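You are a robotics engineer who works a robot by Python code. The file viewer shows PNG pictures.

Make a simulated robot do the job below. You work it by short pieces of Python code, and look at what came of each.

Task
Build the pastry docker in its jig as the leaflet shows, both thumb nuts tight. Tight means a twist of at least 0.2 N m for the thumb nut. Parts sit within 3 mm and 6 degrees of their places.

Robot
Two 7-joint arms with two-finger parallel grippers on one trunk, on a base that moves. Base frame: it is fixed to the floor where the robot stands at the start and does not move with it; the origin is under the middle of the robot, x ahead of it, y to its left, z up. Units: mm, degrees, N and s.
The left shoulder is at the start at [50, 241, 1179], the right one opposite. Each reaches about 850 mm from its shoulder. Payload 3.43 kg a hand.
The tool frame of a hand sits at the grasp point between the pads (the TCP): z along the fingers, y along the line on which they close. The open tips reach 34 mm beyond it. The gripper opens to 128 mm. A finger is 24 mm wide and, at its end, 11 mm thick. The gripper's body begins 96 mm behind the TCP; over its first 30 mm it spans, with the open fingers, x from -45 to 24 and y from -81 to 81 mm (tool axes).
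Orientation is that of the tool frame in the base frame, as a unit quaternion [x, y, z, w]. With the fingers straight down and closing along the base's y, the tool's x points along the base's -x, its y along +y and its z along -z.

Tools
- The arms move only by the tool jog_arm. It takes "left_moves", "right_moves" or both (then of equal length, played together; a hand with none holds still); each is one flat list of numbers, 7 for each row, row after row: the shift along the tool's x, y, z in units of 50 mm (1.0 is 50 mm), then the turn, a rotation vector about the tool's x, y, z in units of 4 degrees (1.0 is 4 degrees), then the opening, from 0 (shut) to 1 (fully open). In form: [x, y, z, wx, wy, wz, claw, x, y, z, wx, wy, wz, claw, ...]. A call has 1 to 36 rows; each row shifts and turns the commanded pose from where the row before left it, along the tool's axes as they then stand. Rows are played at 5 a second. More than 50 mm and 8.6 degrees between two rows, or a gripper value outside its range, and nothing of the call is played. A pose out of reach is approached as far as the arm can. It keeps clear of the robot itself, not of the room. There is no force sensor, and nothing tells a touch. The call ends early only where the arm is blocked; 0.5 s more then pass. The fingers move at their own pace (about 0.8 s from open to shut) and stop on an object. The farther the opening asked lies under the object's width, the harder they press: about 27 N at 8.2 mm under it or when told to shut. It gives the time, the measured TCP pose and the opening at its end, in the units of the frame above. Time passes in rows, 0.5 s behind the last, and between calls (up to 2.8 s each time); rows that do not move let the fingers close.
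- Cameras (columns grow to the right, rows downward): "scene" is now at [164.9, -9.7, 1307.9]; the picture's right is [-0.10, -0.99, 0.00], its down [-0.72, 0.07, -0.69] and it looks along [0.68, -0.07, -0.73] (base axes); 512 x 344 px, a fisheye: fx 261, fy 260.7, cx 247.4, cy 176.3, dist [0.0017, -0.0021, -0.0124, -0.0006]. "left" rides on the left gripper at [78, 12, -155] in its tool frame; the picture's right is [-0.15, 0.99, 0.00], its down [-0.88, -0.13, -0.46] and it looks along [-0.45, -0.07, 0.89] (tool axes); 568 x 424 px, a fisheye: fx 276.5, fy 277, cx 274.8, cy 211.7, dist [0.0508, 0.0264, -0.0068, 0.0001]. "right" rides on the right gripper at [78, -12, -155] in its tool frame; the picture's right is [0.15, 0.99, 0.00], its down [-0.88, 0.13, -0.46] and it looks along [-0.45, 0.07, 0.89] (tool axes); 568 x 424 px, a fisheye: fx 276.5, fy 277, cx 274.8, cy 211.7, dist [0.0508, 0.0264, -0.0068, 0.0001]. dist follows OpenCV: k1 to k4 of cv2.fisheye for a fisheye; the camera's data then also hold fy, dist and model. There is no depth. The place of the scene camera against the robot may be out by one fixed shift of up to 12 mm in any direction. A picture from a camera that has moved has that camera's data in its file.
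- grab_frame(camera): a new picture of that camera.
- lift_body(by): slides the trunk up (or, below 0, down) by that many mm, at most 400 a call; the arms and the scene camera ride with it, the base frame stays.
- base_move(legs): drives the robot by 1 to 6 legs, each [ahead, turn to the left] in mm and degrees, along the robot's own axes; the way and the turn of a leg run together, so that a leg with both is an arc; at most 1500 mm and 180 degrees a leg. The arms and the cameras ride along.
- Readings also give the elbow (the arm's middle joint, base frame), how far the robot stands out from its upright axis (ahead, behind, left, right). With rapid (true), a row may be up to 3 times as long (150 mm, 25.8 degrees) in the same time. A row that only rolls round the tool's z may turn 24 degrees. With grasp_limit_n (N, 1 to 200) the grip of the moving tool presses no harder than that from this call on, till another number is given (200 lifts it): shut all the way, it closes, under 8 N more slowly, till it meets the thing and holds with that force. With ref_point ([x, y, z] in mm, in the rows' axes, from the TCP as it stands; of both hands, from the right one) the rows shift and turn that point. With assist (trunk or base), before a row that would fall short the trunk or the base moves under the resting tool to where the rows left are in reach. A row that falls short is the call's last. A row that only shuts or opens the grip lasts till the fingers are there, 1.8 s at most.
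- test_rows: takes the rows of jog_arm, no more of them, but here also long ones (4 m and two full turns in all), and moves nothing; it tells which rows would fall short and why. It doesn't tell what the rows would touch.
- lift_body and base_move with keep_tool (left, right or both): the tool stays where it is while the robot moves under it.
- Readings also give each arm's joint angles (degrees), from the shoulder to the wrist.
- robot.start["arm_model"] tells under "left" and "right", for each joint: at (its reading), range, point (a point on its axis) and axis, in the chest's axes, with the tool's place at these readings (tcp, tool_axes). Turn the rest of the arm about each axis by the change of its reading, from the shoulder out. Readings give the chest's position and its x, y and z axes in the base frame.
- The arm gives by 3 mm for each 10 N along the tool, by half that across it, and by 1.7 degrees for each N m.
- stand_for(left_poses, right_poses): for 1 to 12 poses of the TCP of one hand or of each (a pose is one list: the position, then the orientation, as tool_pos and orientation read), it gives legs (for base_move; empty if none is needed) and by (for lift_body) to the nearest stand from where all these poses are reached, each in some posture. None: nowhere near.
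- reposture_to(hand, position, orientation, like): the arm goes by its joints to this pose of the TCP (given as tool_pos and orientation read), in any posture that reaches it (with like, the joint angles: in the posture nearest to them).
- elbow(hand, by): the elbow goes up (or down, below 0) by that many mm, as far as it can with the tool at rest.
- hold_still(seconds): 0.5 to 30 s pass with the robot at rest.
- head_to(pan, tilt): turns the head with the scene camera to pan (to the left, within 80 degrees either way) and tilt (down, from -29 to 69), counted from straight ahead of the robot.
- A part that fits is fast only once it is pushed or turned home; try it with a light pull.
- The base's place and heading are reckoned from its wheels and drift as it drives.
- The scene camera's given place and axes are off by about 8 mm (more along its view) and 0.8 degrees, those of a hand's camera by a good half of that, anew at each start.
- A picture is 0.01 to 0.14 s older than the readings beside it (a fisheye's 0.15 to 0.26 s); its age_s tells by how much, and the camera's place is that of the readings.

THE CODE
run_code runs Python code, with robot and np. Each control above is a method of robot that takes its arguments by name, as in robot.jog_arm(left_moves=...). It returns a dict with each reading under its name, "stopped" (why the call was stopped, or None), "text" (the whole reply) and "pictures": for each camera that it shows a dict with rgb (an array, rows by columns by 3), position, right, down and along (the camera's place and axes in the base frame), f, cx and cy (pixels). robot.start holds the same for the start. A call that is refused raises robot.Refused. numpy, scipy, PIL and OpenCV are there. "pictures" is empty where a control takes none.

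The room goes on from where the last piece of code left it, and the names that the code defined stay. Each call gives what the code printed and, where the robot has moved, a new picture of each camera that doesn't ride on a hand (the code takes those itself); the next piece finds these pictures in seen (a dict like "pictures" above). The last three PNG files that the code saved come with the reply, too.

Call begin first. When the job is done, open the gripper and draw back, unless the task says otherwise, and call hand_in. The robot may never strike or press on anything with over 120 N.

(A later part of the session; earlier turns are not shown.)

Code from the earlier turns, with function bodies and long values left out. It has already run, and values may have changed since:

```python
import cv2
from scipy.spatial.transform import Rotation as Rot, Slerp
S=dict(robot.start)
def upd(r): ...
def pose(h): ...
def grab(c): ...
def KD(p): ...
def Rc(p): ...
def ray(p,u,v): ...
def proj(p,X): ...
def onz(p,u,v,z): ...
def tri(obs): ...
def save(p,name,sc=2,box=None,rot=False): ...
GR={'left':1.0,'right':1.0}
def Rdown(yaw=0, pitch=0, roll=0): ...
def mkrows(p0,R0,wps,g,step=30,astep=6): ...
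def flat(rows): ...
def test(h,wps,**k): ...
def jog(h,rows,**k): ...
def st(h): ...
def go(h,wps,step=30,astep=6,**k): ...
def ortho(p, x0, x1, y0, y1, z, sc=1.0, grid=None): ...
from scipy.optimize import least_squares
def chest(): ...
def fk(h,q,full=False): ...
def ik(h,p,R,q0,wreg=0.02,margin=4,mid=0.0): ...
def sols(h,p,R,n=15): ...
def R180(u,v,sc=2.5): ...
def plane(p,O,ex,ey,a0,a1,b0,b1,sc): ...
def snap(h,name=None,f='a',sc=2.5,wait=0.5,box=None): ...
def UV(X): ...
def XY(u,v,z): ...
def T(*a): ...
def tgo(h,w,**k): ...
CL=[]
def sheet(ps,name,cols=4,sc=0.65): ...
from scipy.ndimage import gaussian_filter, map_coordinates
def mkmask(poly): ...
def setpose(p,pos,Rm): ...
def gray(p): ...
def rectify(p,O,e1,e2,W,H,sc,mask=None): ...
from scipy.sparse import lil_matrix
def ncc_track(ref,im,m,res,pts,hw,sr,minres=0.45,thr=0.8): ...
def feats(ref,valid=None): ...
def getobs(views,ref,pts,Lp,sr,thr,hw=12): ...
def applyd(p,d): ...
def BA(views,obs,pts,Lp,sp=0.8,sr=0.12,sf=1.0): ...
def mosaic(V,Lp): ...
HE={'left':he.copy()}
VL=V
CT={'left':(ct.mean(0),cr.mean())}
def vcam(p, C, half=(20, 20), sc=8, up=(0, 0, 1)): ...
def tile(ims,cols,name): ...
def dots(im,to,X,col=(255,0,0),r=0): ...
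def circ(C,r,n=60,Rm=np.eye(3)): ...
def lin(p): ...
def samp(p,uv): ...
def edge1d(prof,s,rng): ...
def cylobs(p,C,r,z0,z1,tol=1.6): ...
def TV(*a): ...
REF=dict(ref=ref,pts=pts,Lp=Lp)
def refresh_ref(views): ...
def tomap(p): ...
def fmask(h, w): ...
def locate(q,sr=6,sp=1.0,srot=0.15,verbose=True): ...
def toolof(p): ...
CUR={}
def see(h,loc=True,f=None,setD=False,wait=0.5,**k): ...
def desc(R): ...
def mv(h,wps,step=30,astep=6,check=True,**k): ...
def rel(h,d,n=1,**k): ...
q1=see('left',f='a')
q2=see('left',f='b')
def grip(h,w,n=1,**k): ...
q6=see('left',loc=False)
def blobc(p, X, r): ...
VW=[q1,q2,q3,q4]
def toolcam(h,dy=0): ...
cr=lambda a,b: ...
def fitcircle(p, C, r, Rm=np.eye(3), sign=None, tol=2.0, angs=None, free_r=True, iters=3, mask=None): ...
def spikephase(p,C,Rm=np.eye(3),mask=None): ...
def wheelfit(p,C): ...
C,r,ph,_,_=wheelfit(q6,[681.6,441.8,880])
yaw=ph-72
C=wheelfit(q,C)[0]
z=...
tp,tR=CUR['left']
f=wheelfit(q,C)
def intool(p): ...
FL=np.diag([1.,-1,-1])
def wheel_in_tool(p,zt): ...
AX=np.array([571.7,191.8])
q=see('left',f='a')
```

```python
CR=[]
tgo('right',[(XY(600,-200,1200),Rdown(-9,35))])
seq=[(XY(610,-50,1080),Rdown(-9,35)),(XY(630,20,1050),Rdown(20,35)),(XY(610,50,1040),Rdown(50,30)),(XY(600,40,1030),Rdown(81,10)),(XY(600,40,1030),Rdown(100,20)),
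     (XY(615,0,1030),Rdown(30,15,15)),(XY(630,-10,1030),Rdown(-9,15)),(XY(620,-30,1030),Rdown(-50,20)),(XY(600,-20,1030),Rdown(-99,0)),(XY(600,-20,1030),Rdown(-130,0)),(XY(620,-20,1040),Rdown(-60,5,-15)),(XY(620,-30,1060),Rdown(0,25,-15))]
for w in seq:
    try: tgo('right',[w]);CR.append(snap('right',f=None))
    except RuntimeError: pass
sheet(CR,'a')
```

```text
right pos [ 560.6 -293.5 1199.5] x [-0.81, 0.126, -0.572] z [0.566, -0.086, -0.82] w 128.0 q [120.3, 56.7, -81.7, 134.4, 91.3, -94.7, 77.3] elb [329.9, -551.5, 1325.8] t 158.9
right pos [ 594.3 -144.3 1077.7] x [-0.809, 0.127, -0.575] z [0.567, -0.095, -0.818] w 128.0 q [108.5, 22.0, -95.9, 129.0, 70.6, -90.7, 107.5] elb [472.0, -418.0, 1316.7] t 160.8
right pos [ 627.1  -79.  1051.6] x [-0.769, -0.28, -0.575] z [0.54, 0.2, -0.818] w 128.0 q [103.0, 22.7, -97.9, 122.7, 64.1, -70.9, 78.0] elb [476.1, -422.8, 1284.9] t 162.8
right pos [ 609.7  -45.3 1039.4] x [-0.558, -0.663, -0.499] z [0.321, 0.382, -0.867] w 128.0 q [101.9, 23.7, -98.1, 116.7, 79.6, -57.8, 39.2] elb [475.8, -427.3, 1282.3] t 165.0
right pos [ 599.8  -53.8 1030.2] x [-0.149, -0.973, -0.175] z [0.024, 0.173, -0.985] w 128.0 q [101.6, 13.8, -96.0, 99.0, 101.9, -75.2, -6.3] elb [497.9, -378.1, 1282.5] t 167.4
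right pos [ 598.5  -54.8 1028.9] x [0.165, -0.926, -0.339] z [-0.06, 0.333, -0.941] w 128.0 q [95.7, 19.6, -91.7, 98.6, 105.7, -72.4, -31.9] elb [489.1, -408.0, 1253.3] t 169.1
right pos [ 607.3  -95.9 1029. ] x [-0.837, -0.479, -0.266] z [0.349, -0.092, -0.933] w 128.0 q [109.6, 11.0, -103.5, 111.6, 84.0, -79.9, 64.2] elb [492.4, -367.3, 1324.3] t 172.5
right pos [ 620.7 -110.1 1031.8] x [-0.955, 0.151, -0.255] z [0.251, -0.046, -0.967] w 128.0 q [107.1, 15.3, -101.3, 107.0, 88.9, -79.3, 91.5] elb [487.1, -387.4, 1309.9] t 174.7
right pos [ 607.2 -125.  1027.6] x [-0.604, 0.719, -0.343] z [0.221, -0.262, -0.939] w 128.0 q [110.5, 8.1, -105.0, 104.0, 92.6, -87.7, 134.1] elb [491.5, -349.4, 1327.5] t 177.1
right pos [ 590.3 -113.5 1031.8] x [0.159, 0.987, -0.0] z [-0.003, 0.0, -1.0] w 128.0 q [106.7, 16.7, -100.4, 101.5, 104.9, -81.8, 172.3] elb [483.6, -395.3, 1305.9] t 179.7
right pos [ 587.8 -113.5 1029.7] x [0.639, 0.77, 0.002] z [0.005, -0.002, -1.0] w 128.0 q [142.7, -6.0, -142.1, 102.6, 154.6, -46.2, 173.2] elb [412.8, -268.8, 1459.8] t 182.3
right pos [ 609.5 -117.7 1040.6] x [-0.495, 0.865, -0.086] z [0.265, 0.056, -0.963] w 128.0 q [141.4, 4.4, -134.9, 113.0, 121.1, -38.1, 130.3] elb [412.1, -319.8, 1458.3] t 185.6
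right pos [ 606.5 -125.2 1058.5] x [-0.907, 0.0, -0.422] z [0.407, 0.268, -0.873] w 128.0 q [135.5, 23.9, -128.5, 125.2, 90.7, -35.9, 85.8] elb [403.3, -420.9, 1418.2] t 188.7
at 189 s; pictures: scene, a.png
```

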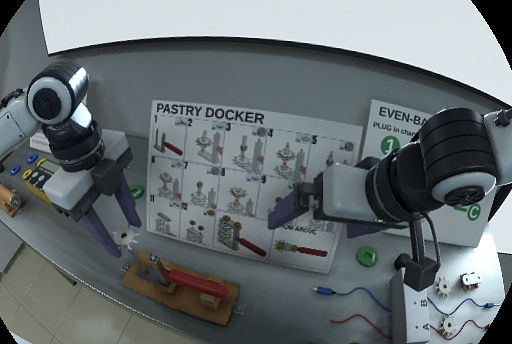

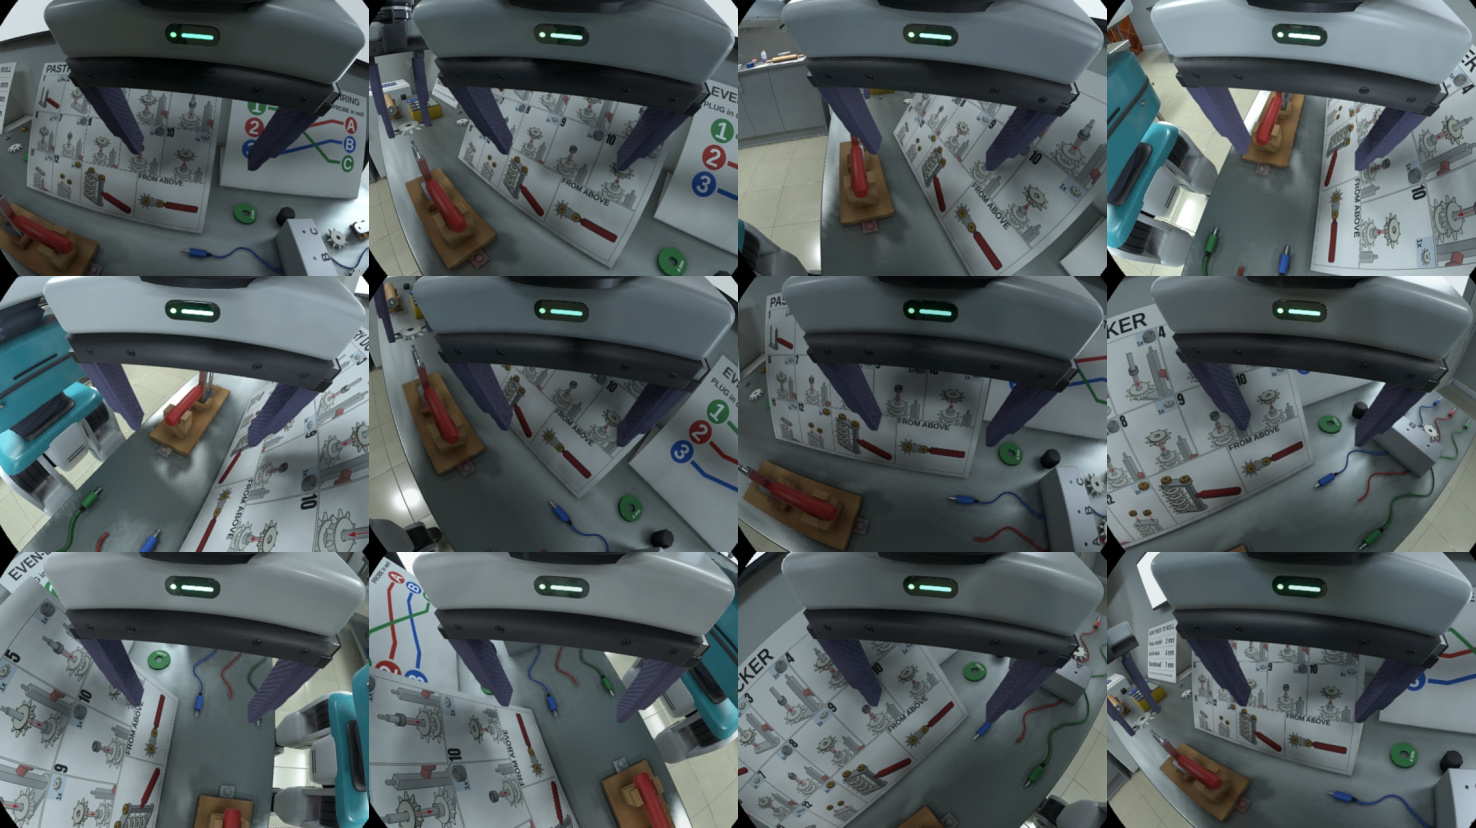

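```python
from scipy.optimize._numdiff import approx_derivative,group_columns
def BA2(views,obs,pts,Lp,he0,sp=0.5,sr=0.06,sf=3.0):
    n=len(views);m=len(pts);I=obs[:,0].astype(int);K=obs[:,1].astype(int);O,e1,e2=Lp;H=[0 if p['h']=='left' else 1 for p in views]
    def unpack(x):
        he=x[:12].reshape(2,6);lp=x[12:18];dv=x[18:18+6*n].reshape(n,6);df=x[18+6*n:].reshape(m,2)
        Rl=cv2.Rodrigues(np.radians(lp[3:]))[0];L=(O+lp[:3],Rl@e1,Rl@e2)
        V=[applyd(applyd(p,he[h]),d) for p,d,h in zip(views,dv,H)]
        return he,L,dv,df,V
    def f(x):
        he,L,dv,df,V=unpack(x);ab=pts+df;X=L[0]+ab[:,:1]*L[1]+ab[:,1:]*L[2];r=np.zeros((len(obs),2))
        for i in range(n):
            s=I==i;r[s]=proj(V[i],X[K[s]])-obs[s,2:]
        r=r/0.15; a=np.linalg.norm(r,axis=1,keepdims=True)+1e-9; r=r*np.sqrt(2*(np.sqrt(1+(a/1.5)**2)-1))*1.5/a
        return np.r_[r.ravel(),(dv/np.array([sp]*3+[sr]*3)).ravel(),df.ravel()/sf,(he/np.array([5]*3+[1]*3)).ravel()]
    x=np.zeros(18+6*n+2*m);x[:12]=np.ravel(he0);N=len(f(x));Sp=lil_matrix((N,len(x)),dtype=int)
    for j,(i,k) in enumerate(zip(I,K)):
        Sp[2*j:2*j+2,:18]=1;Sp[2*j:2*j+2,18+6*i:24+6*i]=1;Sp[2*j:2*j+2,18+6*n+2*k:20+6*n+2*k]=1
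    o=2*len(obs)
    for j in range(6*n+2*m): Sp[o+j,18+j]=1
    for j in range(12): Sp[o+6*n+2*m+j,j]=1
    Sp=Sp.tocsr();gr=group_columns(Sp);lam=1e-3;c=(f(x)**2).sum()
    for it in range(120):
        J=approx_derivative(f,x,method='2-point',abs_step=1e-4,sparsity=(Sp,gr));A=(J.T@J).toarray();g=J.T@f(x)
        for _ in range(8):
            dx=-np.linalg.solve(A+lam*np.eye(len(x)),g);c2=(f(x+dx)**2).sum()
            if c2<c: break
            lam*=10
        else: break
        x=x+dx;lam=max(lam/10,1e-6);dc=c-c2;c=c2
        if dc<1e-3: break
    he,L,dv,df,V=unpack(x);ab=pts+df;X=L[0]+ab[:,:1]*L[1]+ab[:,1:]*L[2]
    e=np.array([np.linalg.norm(proj(V[i],X[k])-o[2:]) for i,k,o in zip(I,K,obs)])
    cov=np.linalg.inv(A+1e-9*np.eye(len(x)))
    print('obs',len(obs),np.bincount(I,minlength=n),'median err',np.median(e).round(3),'\nhe',he,'\n+-',np.sqrt(np.diag(cov))[:12],'dv sd',dv.std(0))
    return he,L,dv,V
ALL=CL+CR;Lp=REF['Lp'];ref=REF['ref'];pts=REF['pts']
obs=getobs(VL+CR,ref,pts,Lp,16,0.82,hw=14)
he2,Lp,dv,V=BA2(ALL,obs,pts,Lp,[HE['left'],np.zeros(6)])
for it in range(2):
    ref,val=mosaic(V,Lp);pts=feats(ref,cv2.erode(val.astype(np.uint8),np.ones((25,25)))>0)
    obs=getobs(V,ref,pts,Lp,5,0.86)
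    he2,Lp,dv,V=BA2(ALL,obs,pts,Lp,he2)
```

```text
obs 1049 [34 13  4 12 25 47 23 34 46 58 66 42 34 68 33  9 76 48 41 32 26 17 53 47 29 22 70 40] median err 0.068 
he [[ 4.44  7.19 -2.44 -0.56 -0.32  0.5 ]
 [ 4.52  2.26 -9.08 -0.32 -0.07  0.11]] 
+- [0.2  0.34 0.43 0.03 0.03 0.04 0.2  0.35 0.44 0.02 0.04 0.04] dv sd [0.5  0.43 0.59 0.04 0.05 0.05]
obs 1142 [31 13  5 14 29 45 26 35 47 57 67 46 37 69 35 10 74 53 51 42 32 19 62 54 43 33 72 41] median err 0.047 
he [[ 4.38  7.18 -2.28 -0.56 -0.32  0.5 ]
 [ 4.61  2.26 -8.92 -0.31 -0.08  0.1 ]] 
+- [0.2  0.34 0.43 0.02 0.03 0.04 0.19 0.35 0.43 0.02 0.04 0.04] dv sd [0.49 0.43 0.6  0.04 0.05 0.05]
obs 1139 [31 13  5 15 29 44 26 35 47 55 67 45 38 69 34 10 74 53 51 43 32 19 62 53 45 35 71 38] median err 0.046 
he [[ 4.38  7.18 -2.24 -0.56 -0.32  0.5 ]
 [ 4.62  2.26 -8.89 -0.31 -0.08  0.1 ]] 
+- [0.2  0.34 0.43 0.02 0.03 0.04 0.19 0.35 0.43 0.02 0.04 0.04] dv sd [0.49 0.42 0.6  0.04 0.05 0.05]
at 189 s; pictures: none, as the robot has not moved
```

```python
HE={'left':he2[0],'right':he2[1]};REF=dict(ref=ref,pts=pts,Lp=Lp);refresh_ref(V);VL=V[:16];VR=V[16:]
for h,vs in(('left',CL),('right',CR)):
    t=np.mean([p['tR'].inv().apply(p['position']-p['tp']) for p in vs],0);R=Rot.concatenate([p['tR'].inv()*Rot.from_matrix(Rc(p)) for p in vs]).mean();print(h,t)
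    t=(t+np.array([78,12 if h=='left' else -12,-155]))/2
    c=applyd(setpose({},t,R.as_matrix()),HE[h]);CT[h]=(c['position'],Rot.from_matrix(Rc(c)));print(CT[h][0])
def fitaxle(views,C,z0=905,z1=975):
    o=[]
    for v in views: o+=cylobs(v,C,5,z0,z1)
    o=np.array(o);o=o[o[:,5]>4]
    s=least_squares(lambda x:(o[:,1]*(x[0]+x[2]*(o[:,0]-980)/100)+o[:,2]*(x[1]+x[3]*(o[:,0]-980)/100)-o[:,3]),np.zeros(4),loss='soft_l1',f_scale=.15)
    s2=least_squares(lambda x:(o[:,1]*x[0]+o[:,2]*x[1]-o[:,3]),np.zeros(2),loss='soft_l1',f_scale=.15)
    print('axle',C[:2]+s.x[:2],'tilt',s.x[2:],'vertical fit',C[:2]+s2.x,np.median(np.abs(s.fun)),len(o));return C[:2]+s2.x
AX=fitaxle(VL,AX);AX=fitaxle(VL,AX)
PO=AX+np.array([562.23-571.5,143.79-191.46])
def overlay(vs,C,zt,zs,r2,name,cols=5):
    ims=[]
    for v in vs:
        im,to,_=vcam(v,[*C,zt-8],(16,20),9);dots(im,to,circ([*C,zt],3,40));dots(im,to,circ([*C,zs],r2,50),(0,255,0));ims.append(im)
    tile(ims,cols,name)
overlay([VL[i] for i in(1,3,6,7,11,12,13)]+[VR[i] for i in(1,5,11)],AX,990,978,5,'a')
overlay([VL[i] for i in(1,3,6,7,11,12,13)]+[VR[i] for i in(1,5,11)],PO,990,978,8,'b')
```

```text
left [  77.59   11.51 -155.36]
[  71.85   15.31 -160.44]
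right [  77.58  -11.43 -155.97]
[  80.49   -7.45 -164.43]
axle [571.51 192.01] tilt [ 0.56 -0.02] vertical fit [571.29 192.  ] 0.14966730300392636 150
axle [571.52 192.06] tilt [0.6  0.06] vertical fit [571.28 192.02] 0.15002861101526332 144
at 189 s; pictures: a.png, b.png
```

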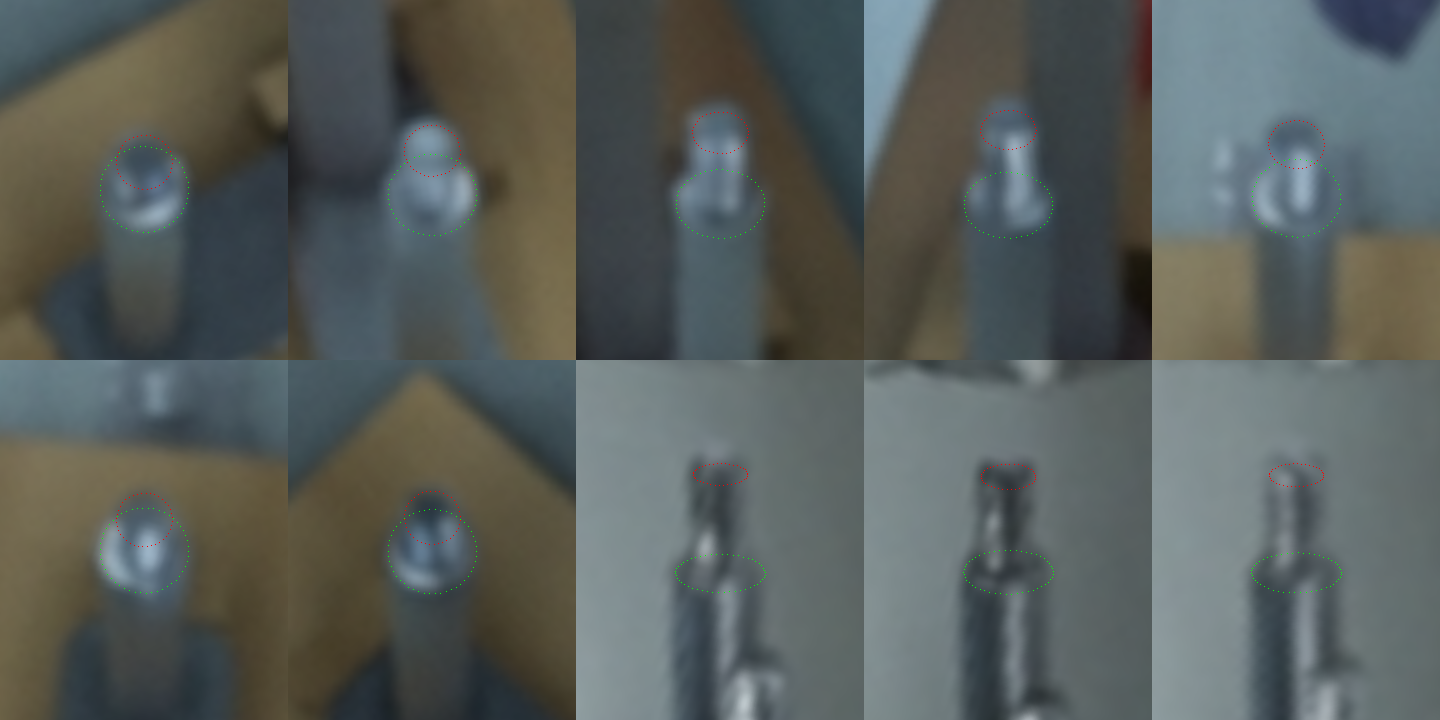

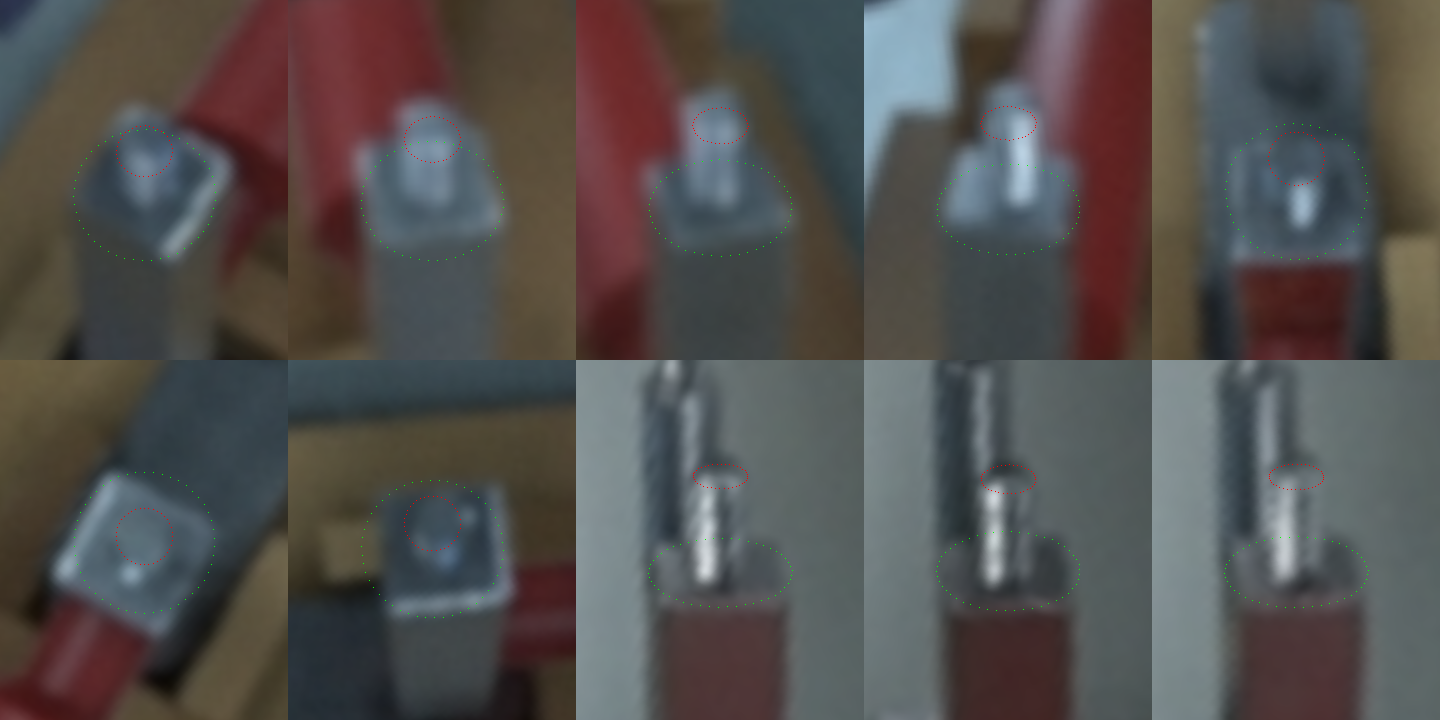

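```python
AX=np.array([571.2,192.0]);ZS=978.5;ZTOP=991.5
def relR(h,d,R1,n=1,**k):
    p,R=CUR[h];rows=mkrows(p,R,[(p+d,R1)],GR[h],step=max(np.linalg.norm(d)/n,0.01)+1e-6,astep=6);r=jog(h,rows,**k);CUR[h]=(p+np.array(d),R1);return r
def where(h,pt,**k):
    q=see(h,verbose=False,**k);tp,tR=CUR[h];return tp+tR.apply(pt),q
def align(h,pt,tgt,Rt=None,tol=0.3,n=8,gain=0.8,ztol=1.0):
    tgt=np.array(tgt,float)
    for i in range(n):
        X,q=where(h,pt);e=tgt-X;ang=0 if Rt is None else np.degrees((CUR[h][1].inv()*Rt).magnitude())
        print('  align',i,'err',e,'ang %.2f'%ang,'n',q.get('n'))
        if np.linalg.norm(e[:2])<tol and abs(e[2])<ztol and ang<0.5: return X,q
        if i==n-1: break
        g=1.0 if np.linalg.norm(e)>3 else gain
        d=e*g
        if abs(e[2])<ztol: d[2]=0
        if ang>0.4: relR(h,d+CUR[h][1].apply(pt)-Rt.apply(pt),Rt)
        else: rel(h,d,n=max(1,int(np.linalg.norm(d)/8)))
    return X,q
q=see('left');f=wheel_in_tool(q,24.8);print(f)
HB=(f[0]+f[3])/2+[0,0,8.5];RW=Rdown(-101)
X,q=align('left',HB,[*AX,ZTOP+4],RW,tol=0.5)
X,q=align('left',HB,[*AX,ZS+3],RW,tol=0.3)
print(wheel_in_tool(q,24.8))
save(q,'a',6,(200,130,350,240),rot=True)
o=see('right',verbose=False);im,to,_=vcam(o,[*AX,985],(45,30),8);save(im,'b',1)
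```

```text
locate n 32 err 0.05 tip shift [-0.76  0.93 -0.14] sd [0.09 0.14 0.12] rot [ 0.08 -0.05  0.11]
(array([-0.37,  0.35, 24.8 ]), np.float64(5.374000405060104), np.float64(-0.44349860801037977), array([-0.46,  0.19, 24.8 ]), np.float64(19.111992096109827))
  align 0 err [ -1.48   2.22 -15.45] ang 0.27 n 32
  align 1 err [-0.42 -0.84  0.37] ang 0.27 n 29
  align 2 err [-0.4  -0.84  0.42] ang 0.26 n 29
  align 3 err [0.5  0.3  0.51] ang 0.27 n 28
  align 4 err [ 0.42 -0.55  0.56] ang 0.26 n 28
  align 5 err [ 0.38 -0.47  0.57] ang 0.28 n 28
  align 6 err [-0.54 -0.49  0.66] ang 0.27 n 29
  align 7 err [-0.07  0.12  0.66] ang 0.28 n 29
  align 0 err [  0.     0.04 -13.29] ang 0.27 n 28
  align 1 err [-0.02  0.29 -0.07] ang 0.25 n 24
(array([-0.37,  0.31, 24.8 ]), np.float64(5.450445447820474), np.float64(-0.38092429782607695), array([-0.73,  0.19, 24.8 ]), np.float64(18.921433170764104))
at 199 s; pictures: scene, a.png, b.png
```

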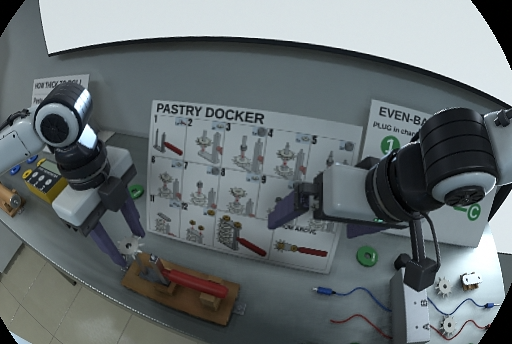

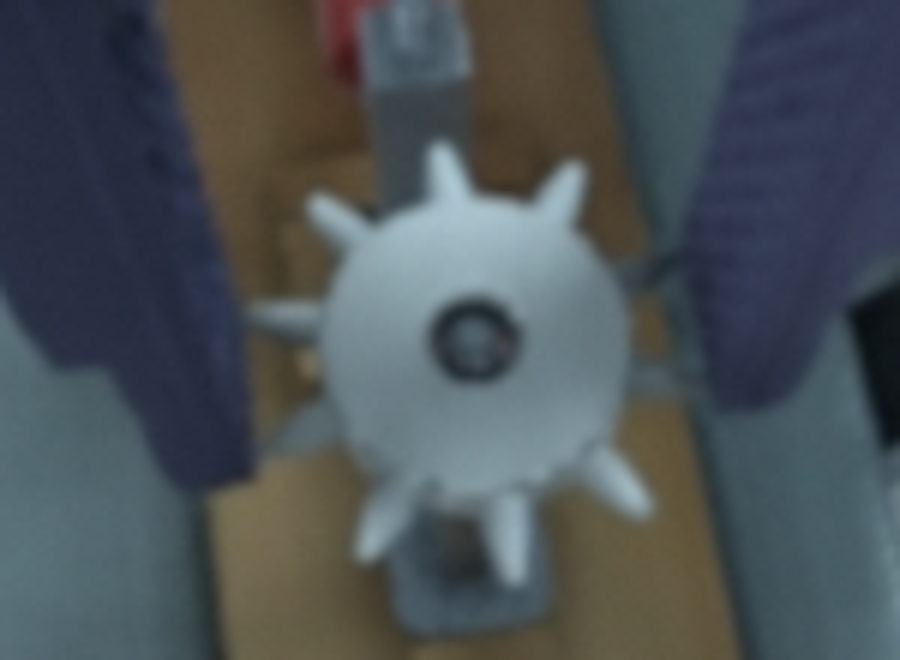

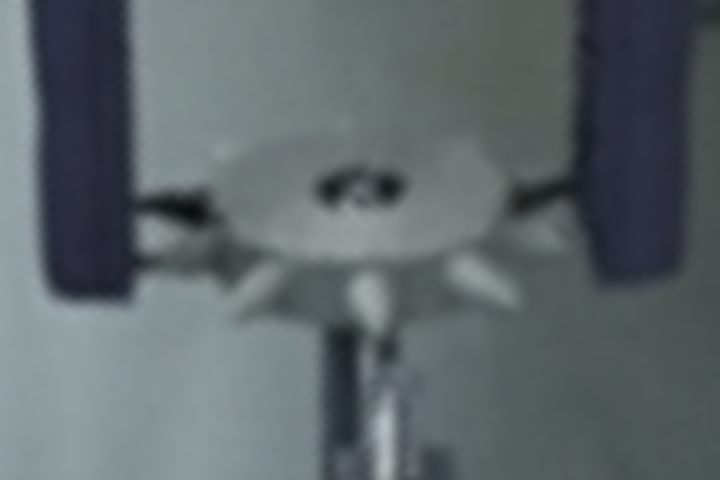

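```python
def descend(h,pt,C,z1,step=2.0,chk=None,lagmax=2.2,gain=0.5):
    X,q=where(h,pt,wait=0);zc=X[2]
    while zc>z1+0.01:
        s=min(step,zc-z1);e=np.array(C)-X[:2];e=e*gain if np.linalg.norm(e)>0.35 else e*0
        rel(h,[*e,-s],n=max(1,int(s/4)));zc-=s;X,q=where(h,pt)
        print('  cmd %.1f'%zc,'at',X-[*C,0],'n',q.get('n'),chk(q) if chk else '',S[h+'_grip_width'])
        if X[2]-zc>lagmax: print('LAG');return X,q,X[2]-zc
    return X,q,0
def chkw(zt): 
    def c(q):
        f=wheel_in_tool(q,zt);return (f[0][:2].round(2),round(f[2],1))
    return c
X,q,lag=descend('left',HB,AX,ZS-7,chk=chkw(24.8))
save(q,'a',6,(200,130,350,240),rot=True)
```

```text
cmd 979.8 at [  0.09  -0.32 979.71] n 24 (array([-0.45,  0.31]), np.float64(-0.2)) 55.3
  cmd 977.8 at [  0.05  -0.2  977.59] n 24 (array([-0.82,  0.1 ]), np.float64(-0.2)) 55.3
  cmd 975.8 at [  0.27  -0.92 975.45] n 24 (array([-0.74,  0.03]), np.float64(-0.1)) 55.3
  cmd 973.8 at [ -0.56  -0.83 973.23] n 25 (array([-0.52,  0.41]), np.float64(-0.2)) 55.3
  cmd 971.8 at [  0.18   0.11 971.11] n 25 (array([-0.72,  0.23]), np.float64(-0.3)) 55.3
  cmd 971.5 at [  0.27   0.21 971.19] n 25 (array([-0.69,  0.26]), np.float64(-0.2)) 55.3
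at 205 s; pictures: scene, a.png
```

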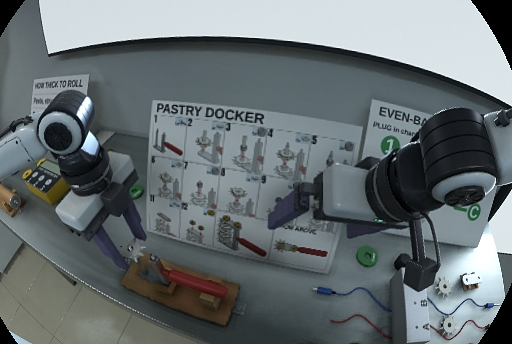

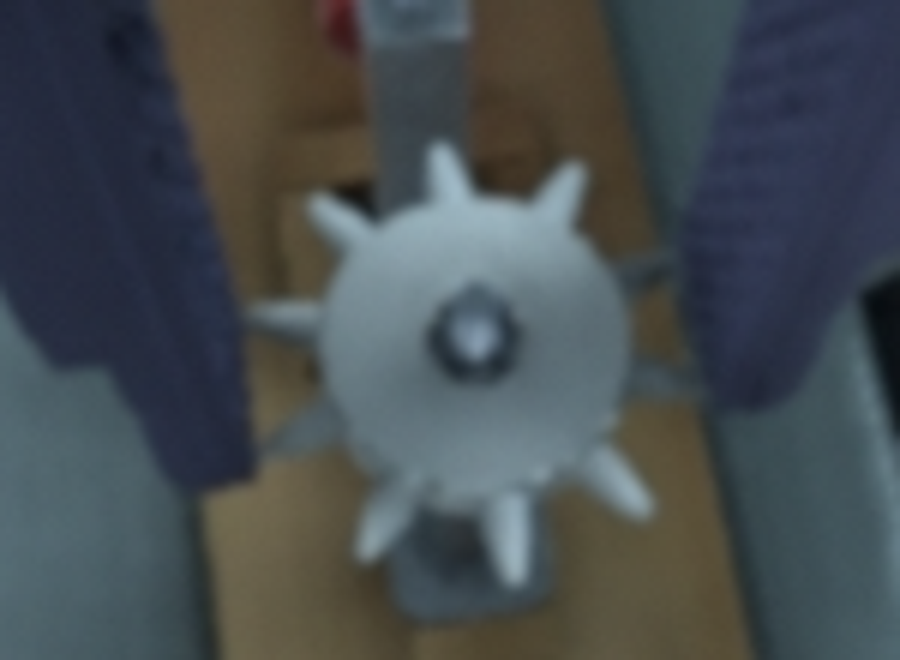

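```python
X,q,lag=descend('left',HB,AX,892,step=10,chk=chkw(24.8),lagmax=3)
if not lag: X,q,lag=descend('left',HB,AX,882,step=1.5,chk=chkw(24.8),lagmax=1.6)
save(q,'a',2.5,rot=True);st('left')
```

```text
cmd 961.2 at [ -0.21  -0.04 961.47] n 23 (array([-0.84,  0.39]), np.float64(-0.1)) 55.3
  cmd 951.2 at [ -0.46  -0.15 951.27] n 21 (array([-0.79,  0.45]), np.float64(-0.2)) 55.3
  cmd 941.2 at [  0.52   0.09 941.03] n 21 (array([-0.97, -0.01]), np.float64(0.1)) 55.3
  cmd 931.2 at [  0.29   0.63 931.47] n 19 (array([-1.13, -0.07]), np.float64(-0.5)) 55.3
  cmd 921.2 at [  0.32   0.62 921.6 ] n 17 (array([-0.94,  0.18]), np.float64(-0.3)) 55.3
  cmd 911.2 at [ -0.27  -0.19 911.79] n 14 (array([-0.67,  0.13]), np.float64(-0.5)) 55.3
  cmd 901.2 at [ -0.46  -0.21 901.71] n 14 (array([-0.86,  0.1 ]), np.float64(-0.2)) 55.3
  cmd 892.0 at [ -0.41  -0.29 892.66] n 12 (array([-1.28,  0.19]), np.float64(0.1)) 55.3
  cmd 891.1 at [ -0.51  -0.16 891.04] n 12 (array([-1.19,  0.25]), np.float64(0.1)) 55.3
  cmd 889.6 at [  0.45  -0.16 889.85] n 11 (array([-0.91,  0.07]), np.float64(-0.1)) 55.3
  cmd 888.1 at [  0.46   0.1  888.32] n 11 (array([-1.04,  0.08]), np.float64(-0.2)) 55.3
  cmd 886.6 at [  0.53  -0.01 887.73] n 11 (array([-0.97,  0.04]), np.float64(-0.3)) 55.3
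  cmd 885.1 at [  0.52  -0.03 887.63] n 11 (array([-1.07, -0.02]), np.float64(-0.3)) 55.3
LAG
left pos [571.6 192.5 920.7] x [0.193, 0.981, -0.0] z [-0.003, 0.0, -1.0] w 55.3 q [60.9, 70.3, -72.5, 130.3, 76.3, -88.4, -33.4] elb [439.7, 464.1, 1166.9] t 219.6
at 220 s; pictures: scene, a.png
```

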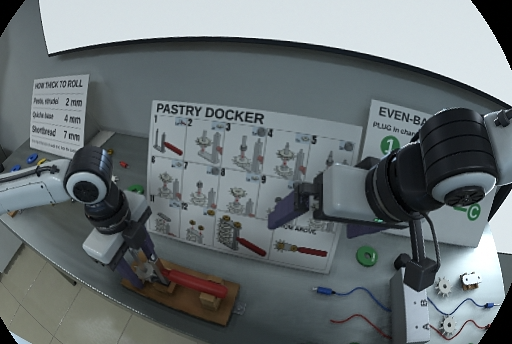

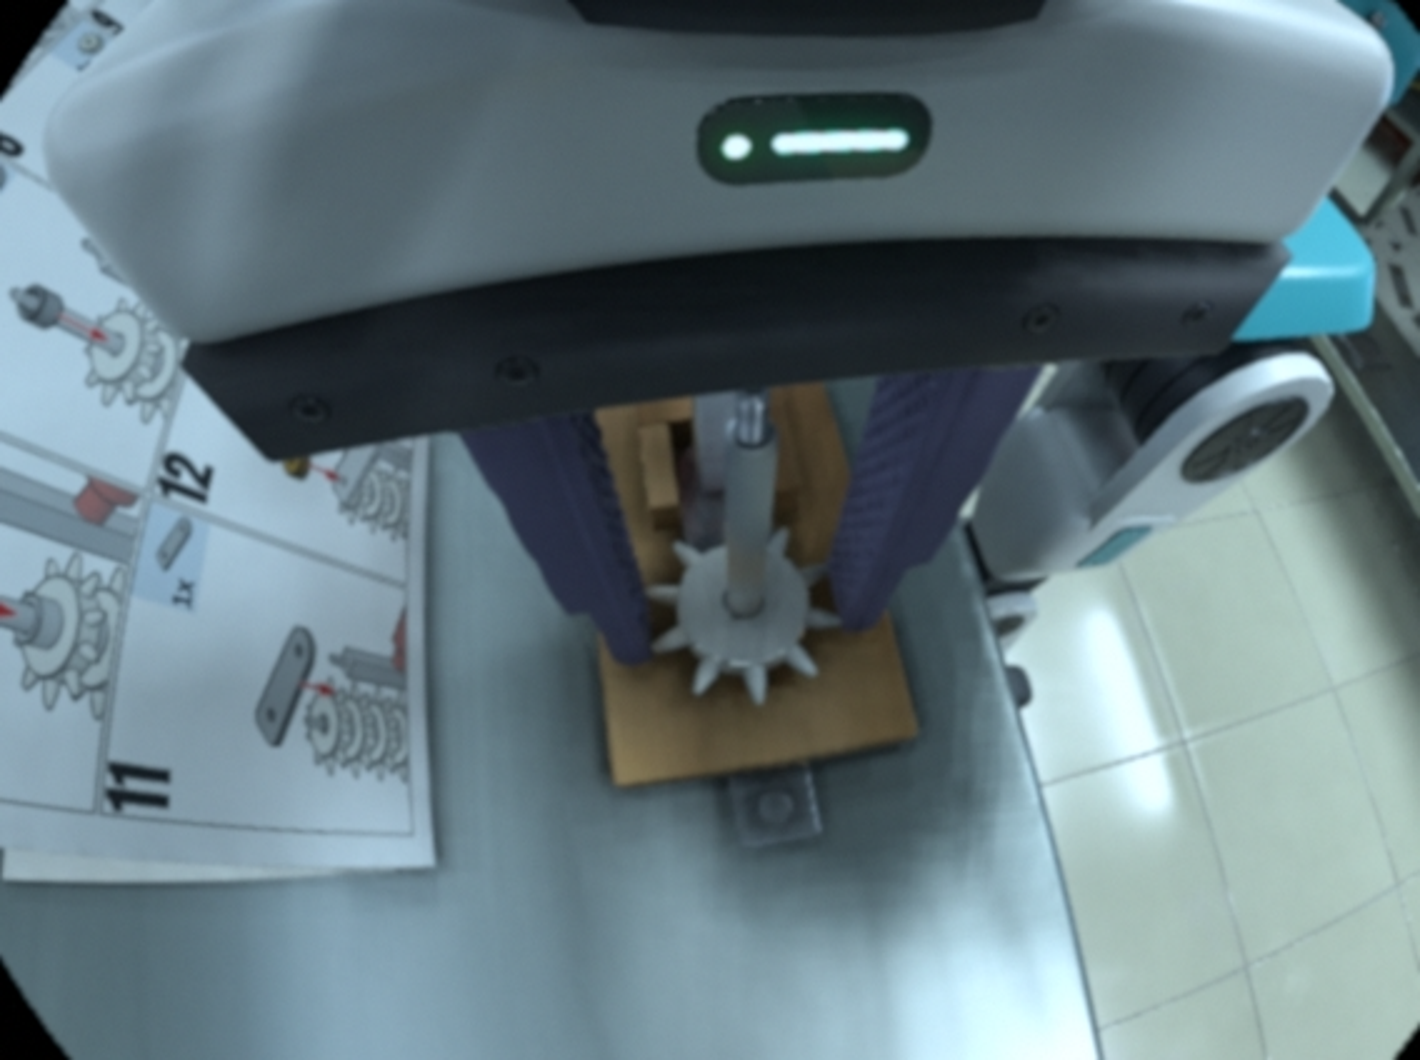

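```python
rel('left',[0,0,2.0]);print(grip('left',72,3))
q=see('left',verbose=False)
mv('left',[([*CUR['left'][0][:2],1045],None)],step=20)
q=see('left');save(q,'a',5,(200,110,350,240),rot=True)
sA=onz(q2,*R180(471,747),882);print(sA)
mv('left',[([650,380,1045],Rdown(-70)),([sA[0],sA[1],990],Rdown(-30)),([sA[0],sA[1],945],Rdown(-30))]);st('left')
qa=see('left',loc=False,f='b')
```

```text
71.8
locate n 28 err 0.05 tip shift [ 0.53  0.28 -0.34] sd [0.1  0.16 0.13] rot [0.02 0.08 0.07]
[744.63 515.15 882.  ]
left pos [741.4 514.8 945.8] x [-0.866, 0.5, 0.002] z [-0.001, 0.002, -1.0] w 71.8 q [65.5, 69.9, -61.3, 56.5, 80.0, -90.2, -36.3] elb [446.1, 462.8, 1184.0] t 227.8
at 228 s; pictures: scene, a.png, b.png
```

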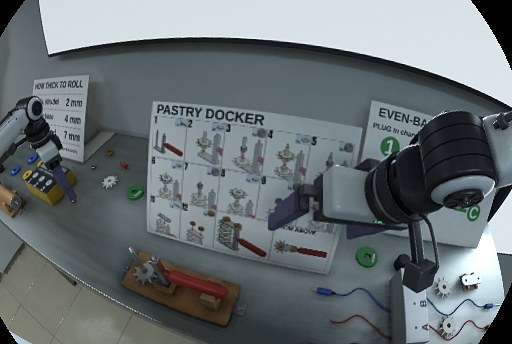

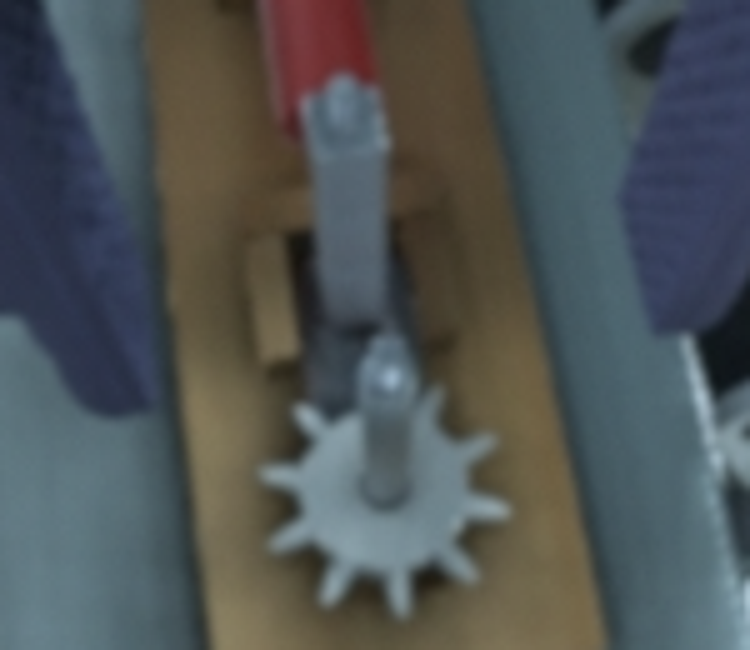

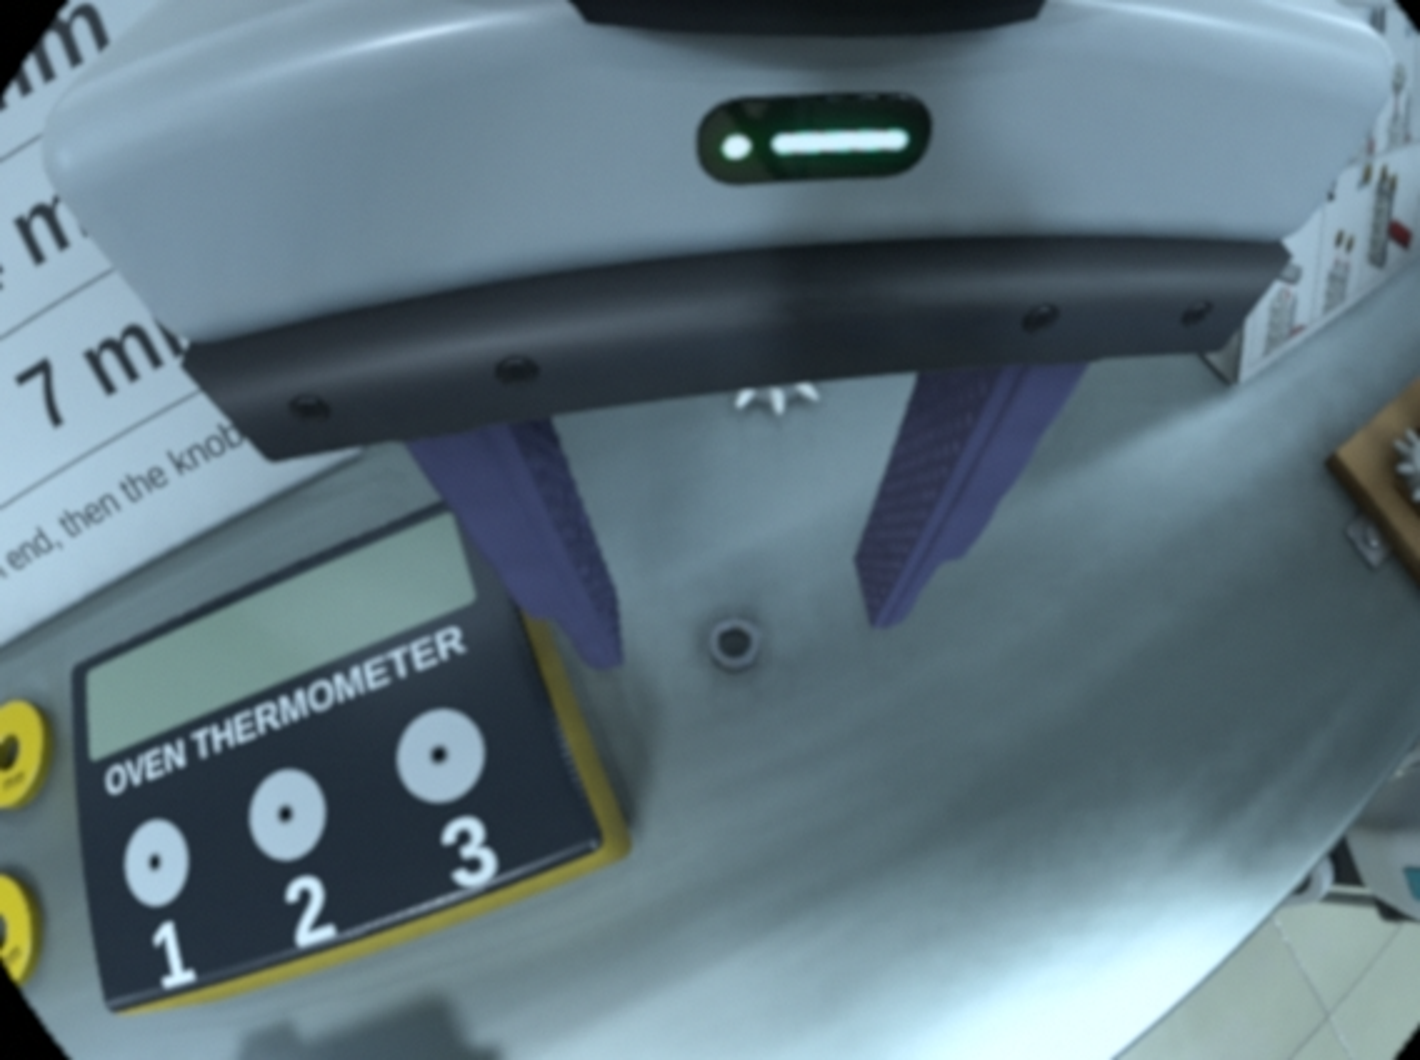

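```python
print(grip('left',30,3))
qb=see('left',loc=False)
print('box corner',tri([(q1,*R180(430,962)),(q2,*R180(365,993)),(qa,*R180(600,848))]))
print('box corner2',tri([(q1,*R180(272,712)),(q2,*R180(189,686)),(qa,*R180(447,495))]))
mv('left',[([sA[0],sA[1],945],Rdown(-110))]);qc=see('left',loc=False)
mv('left',[([sA[0],sA[1],945],Rdown(40))]);qd=see('left',loc=False)
vs=[qb,qc,qd,q2]
for z in (880,884):
    print(z,[fitcircle(p,[*sA[:2],z],5.5,sign=1,tol=3)[:2] for p in vs])
tile([ortho(p,sA[0]-18,sA[0]+18,sA[1]-18,sA[1]+18,882,10,10) for p in vs],4,'a')
```

```text
35.1
box corner (array([711.22, 586.3 , 923.64]), [array([ 0.8, -0.3]), array([-0.9, -0.3]), array([-0.3,  0.7])])
box corner2 (array([843.83, 565.05, 899.46]), [array([4.4, 1.4]), array([-1.8, -1.4]), array([-3.2, -1.2])])
880 [(array([744.28, 515.49, 880.  ]), np.float64(5.473589906492909)), (array([745.44, 515.75, 880.  ]), np.float64(5.3451578385737095)), (array([744.51, 514.62, 880.  ]), np.float64(5.240559056470589)), (array([745.99, 515.64, 880.  ]), np.float64(5.447475599701516))]
884 [(array([743.26, 516.33, 884.  ]), np.float64(5.377333839706684)), (array([746.17, 516.85, 884.  ]), np.float64(5.249724771520461)), (array([743.34, 513.99, 884.  ]), np.float64(5.149668863370855)), (array([744.3 , 515.37, 884.  ]), np.float64(5.353863672452023))]
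at 241 s; pictures: scene, a.png
```

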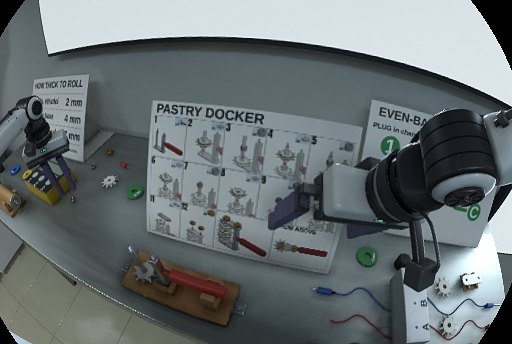

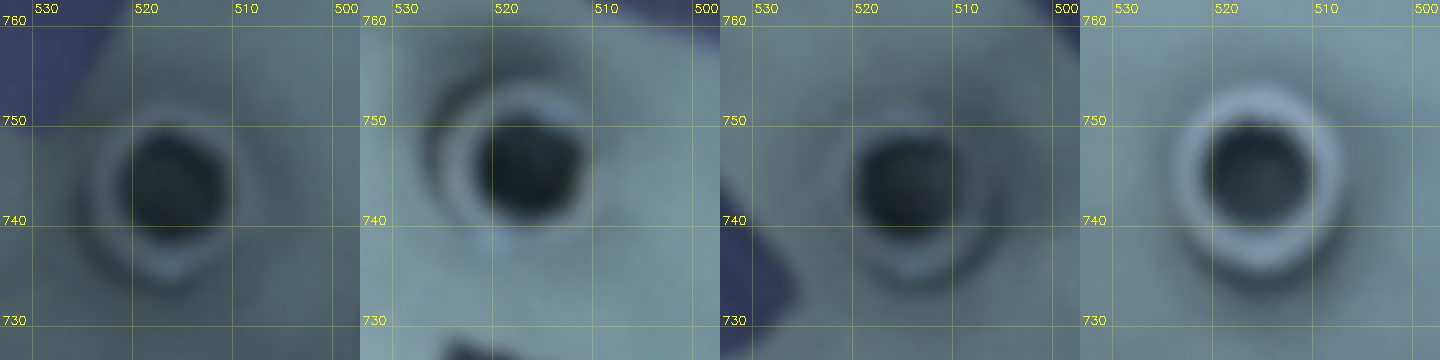

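```python
def holefit(p,C,r=5.4):
    C,r1,e=fitcircle(p,C,r,sign=1,tol=3.5,free_r=False);C,r1,e=fitcircle(p,C,r,sign=1,tol=1.5);return C,r1,e
def centre_on(h,C,fit,Rt,z,tolx=0.6,toly=1.0,n=6,ztol=0.8):
    # put the tool so that part centre C lies on the tool's plane x=xo,y=0 at tool height z
    for i in range(n):
        q=see(h,loc=False);C=fit(q,C)[0];tp,tR=CUR[h];e=np.array([C[0]-tp[0],C[1]-tp[1],z-tp[2]]);et=tR.inv().apply([e[0],e[1],0])
        print('  centre',i,'part',C,'err tool',et[:2],'dz %.2f'%e[2],desc(tR))
        if abs(et[0])<tolx and abs(et[1])<toly and abs(e[2])<ztol: break
        if i==n-1: break
        d=e*(0.8 if np.linalg.norm(e)<3 else 1)
        if np.degrees((tR.inv()*Rt).magnitude())>0.5: relR(h,d,Rt,n=max(1,int(np.linalg.norm(d)/8)))
        else: rel(h,d,n=max(1,int(np.linalg.norm(d)/8)))
    return C,q
C=np.array([745,515.4,880]);Rt=Rdown(-40)
mv('left',[([*C[:2],945],Rt)])
C,q=centre_on('left',C,holefit,Rt,920,1.5,1.5,ztol=2)
C,q=centre_on('left',C,holefit,Rt,905.8)
ztool=CUR['left'][0][2]
print(grip('left',0,4,grasp_limit_n=15))
q=see('left',loc=False);zt=(ztool+CUR['left'][0][2])/2-879.8;print(zt,holefit(intool(q),[0,0,zt]))
mv('left',[(CUR['left'][0]+[0,0,30],None)],step=10)
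q=see('left',loc=False);print(holefit(intool(q),[0,0,zt]),S['left_grip_width'])
save(q,'a',10,(235,150,315,220),rot=True)
```

```text
centre 0 part [744.08 515.87 880.  ] err tool [-1.01 -0.73] dz -25.55 yaw -40.06 z [-0.0006, -0.0011]
  centre 1 part [744.48 516.37 880.  ] err tool [-0.31 -0.78] dz 0.06 yaw -39.93 z [-0.0018, -0.0019]
  centre 0 part [744.52 516.31 880.  ] err tool [-0.52 -0.84] dz -14.24 yaw -39.92 z [-0.0017, -0.0018]
  centre 1 part [745.05 515.56 880.  ] err tool [0.82 0.3 ] dz -0.44 yaw -39.96 z [-0.0013, -0.0014]
  centre 2 part [744.27 516.59 880.  ] err tool [-0.55  0.18] dz 0.71 yaw -39.94 z [-0.0011, -0.0022]
16.7
25.295436021746355 (array([-0.9 ,  0.42, 25.3 ]), np.float64(5.656820251918782), np.float64(0.11304567895610154))
(array([-0.95, -1.5 , 25.3 ]), np.float64(4.80481499674892), np.float64(0.062206522385026636)) 16.7
at 253 s; pictures: scene, a.png
```

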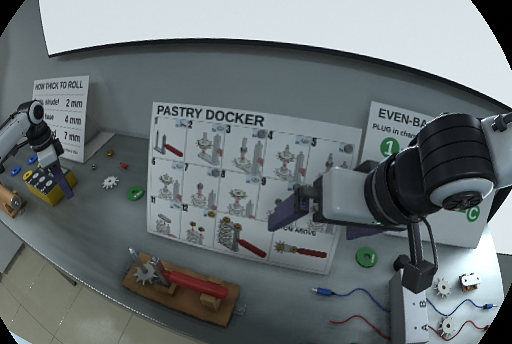

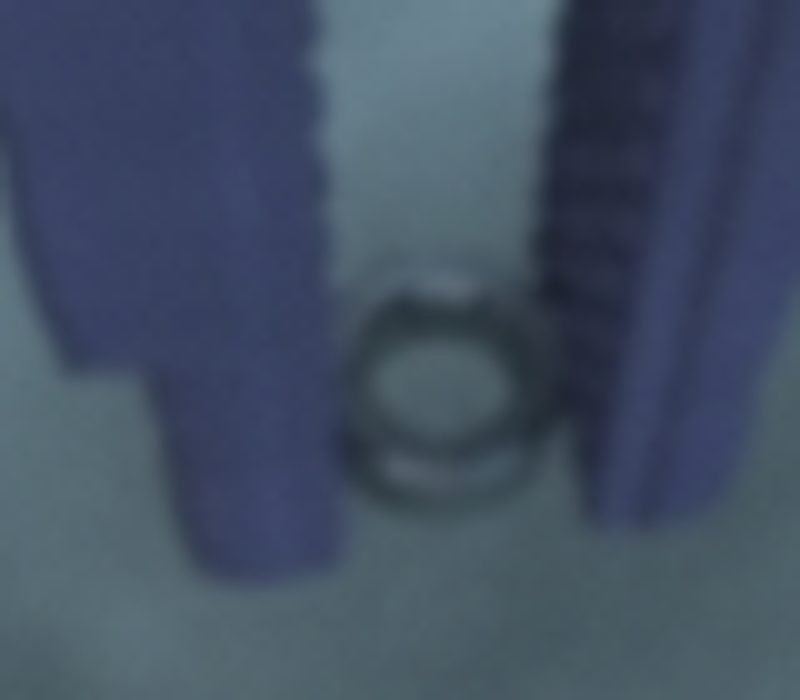

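```python
def lens(q,C,zm):
    pt=intool(q);C1,r,e=fitcircle(pt,[C[0],C[1],zm],3.7,sign=-1,tol=1.8,angs=np.arange(0,360,6.));return C1,r
print(onz(intool(q),314.5-440.5/10,219.5-387.5/10,30.3),lens(q,[-.9,.3],30.3))
qs_ref=q
HB=np.array([-0.8,0.3,35.3])
mv('left',[([*C[:2],1000],None),([660,380,1050],Rdown(-70)),([*AX,1045],RW)])
X,q=align('left',HB,[*AX,ZTOP+4],RW,tol=0.8,n=4)
save(q,'a',10,(235,150,315,220),rot=True)
X,q=align('left',HB,[*AX,ZS+3],RW,tol=0.3)
save(q,'b',10,(235,150,315,220),rot=True)
o=see('right',verbose=False);im,to,_=vcam(o,[*AX,985],(30,25),10);save(im,'c',1)
```

```text
[-0.98  0.25 30.3 ] (array([-0.9 , -0.06, 30.3 ]), np.float64(4.002193095157463))
  align 0 err [ -1.44   0.83 -13.48] ang 0.43 n 34
  align 1 err [ 0.37 -0.21 -0.04] ang 0.28 n 31
  align 0 err [  0.28  -0.04 -14.2 ] ang 0.29 n 31
  align 1 err [ 0.26  0.2  -0.26] ang 0.28 n 26
  align 2 err [ 0.15  0.16 -0.4 ] ang 0.28 n 26
at 261 s; pictures: scene, a.png, b.png, c.png
```

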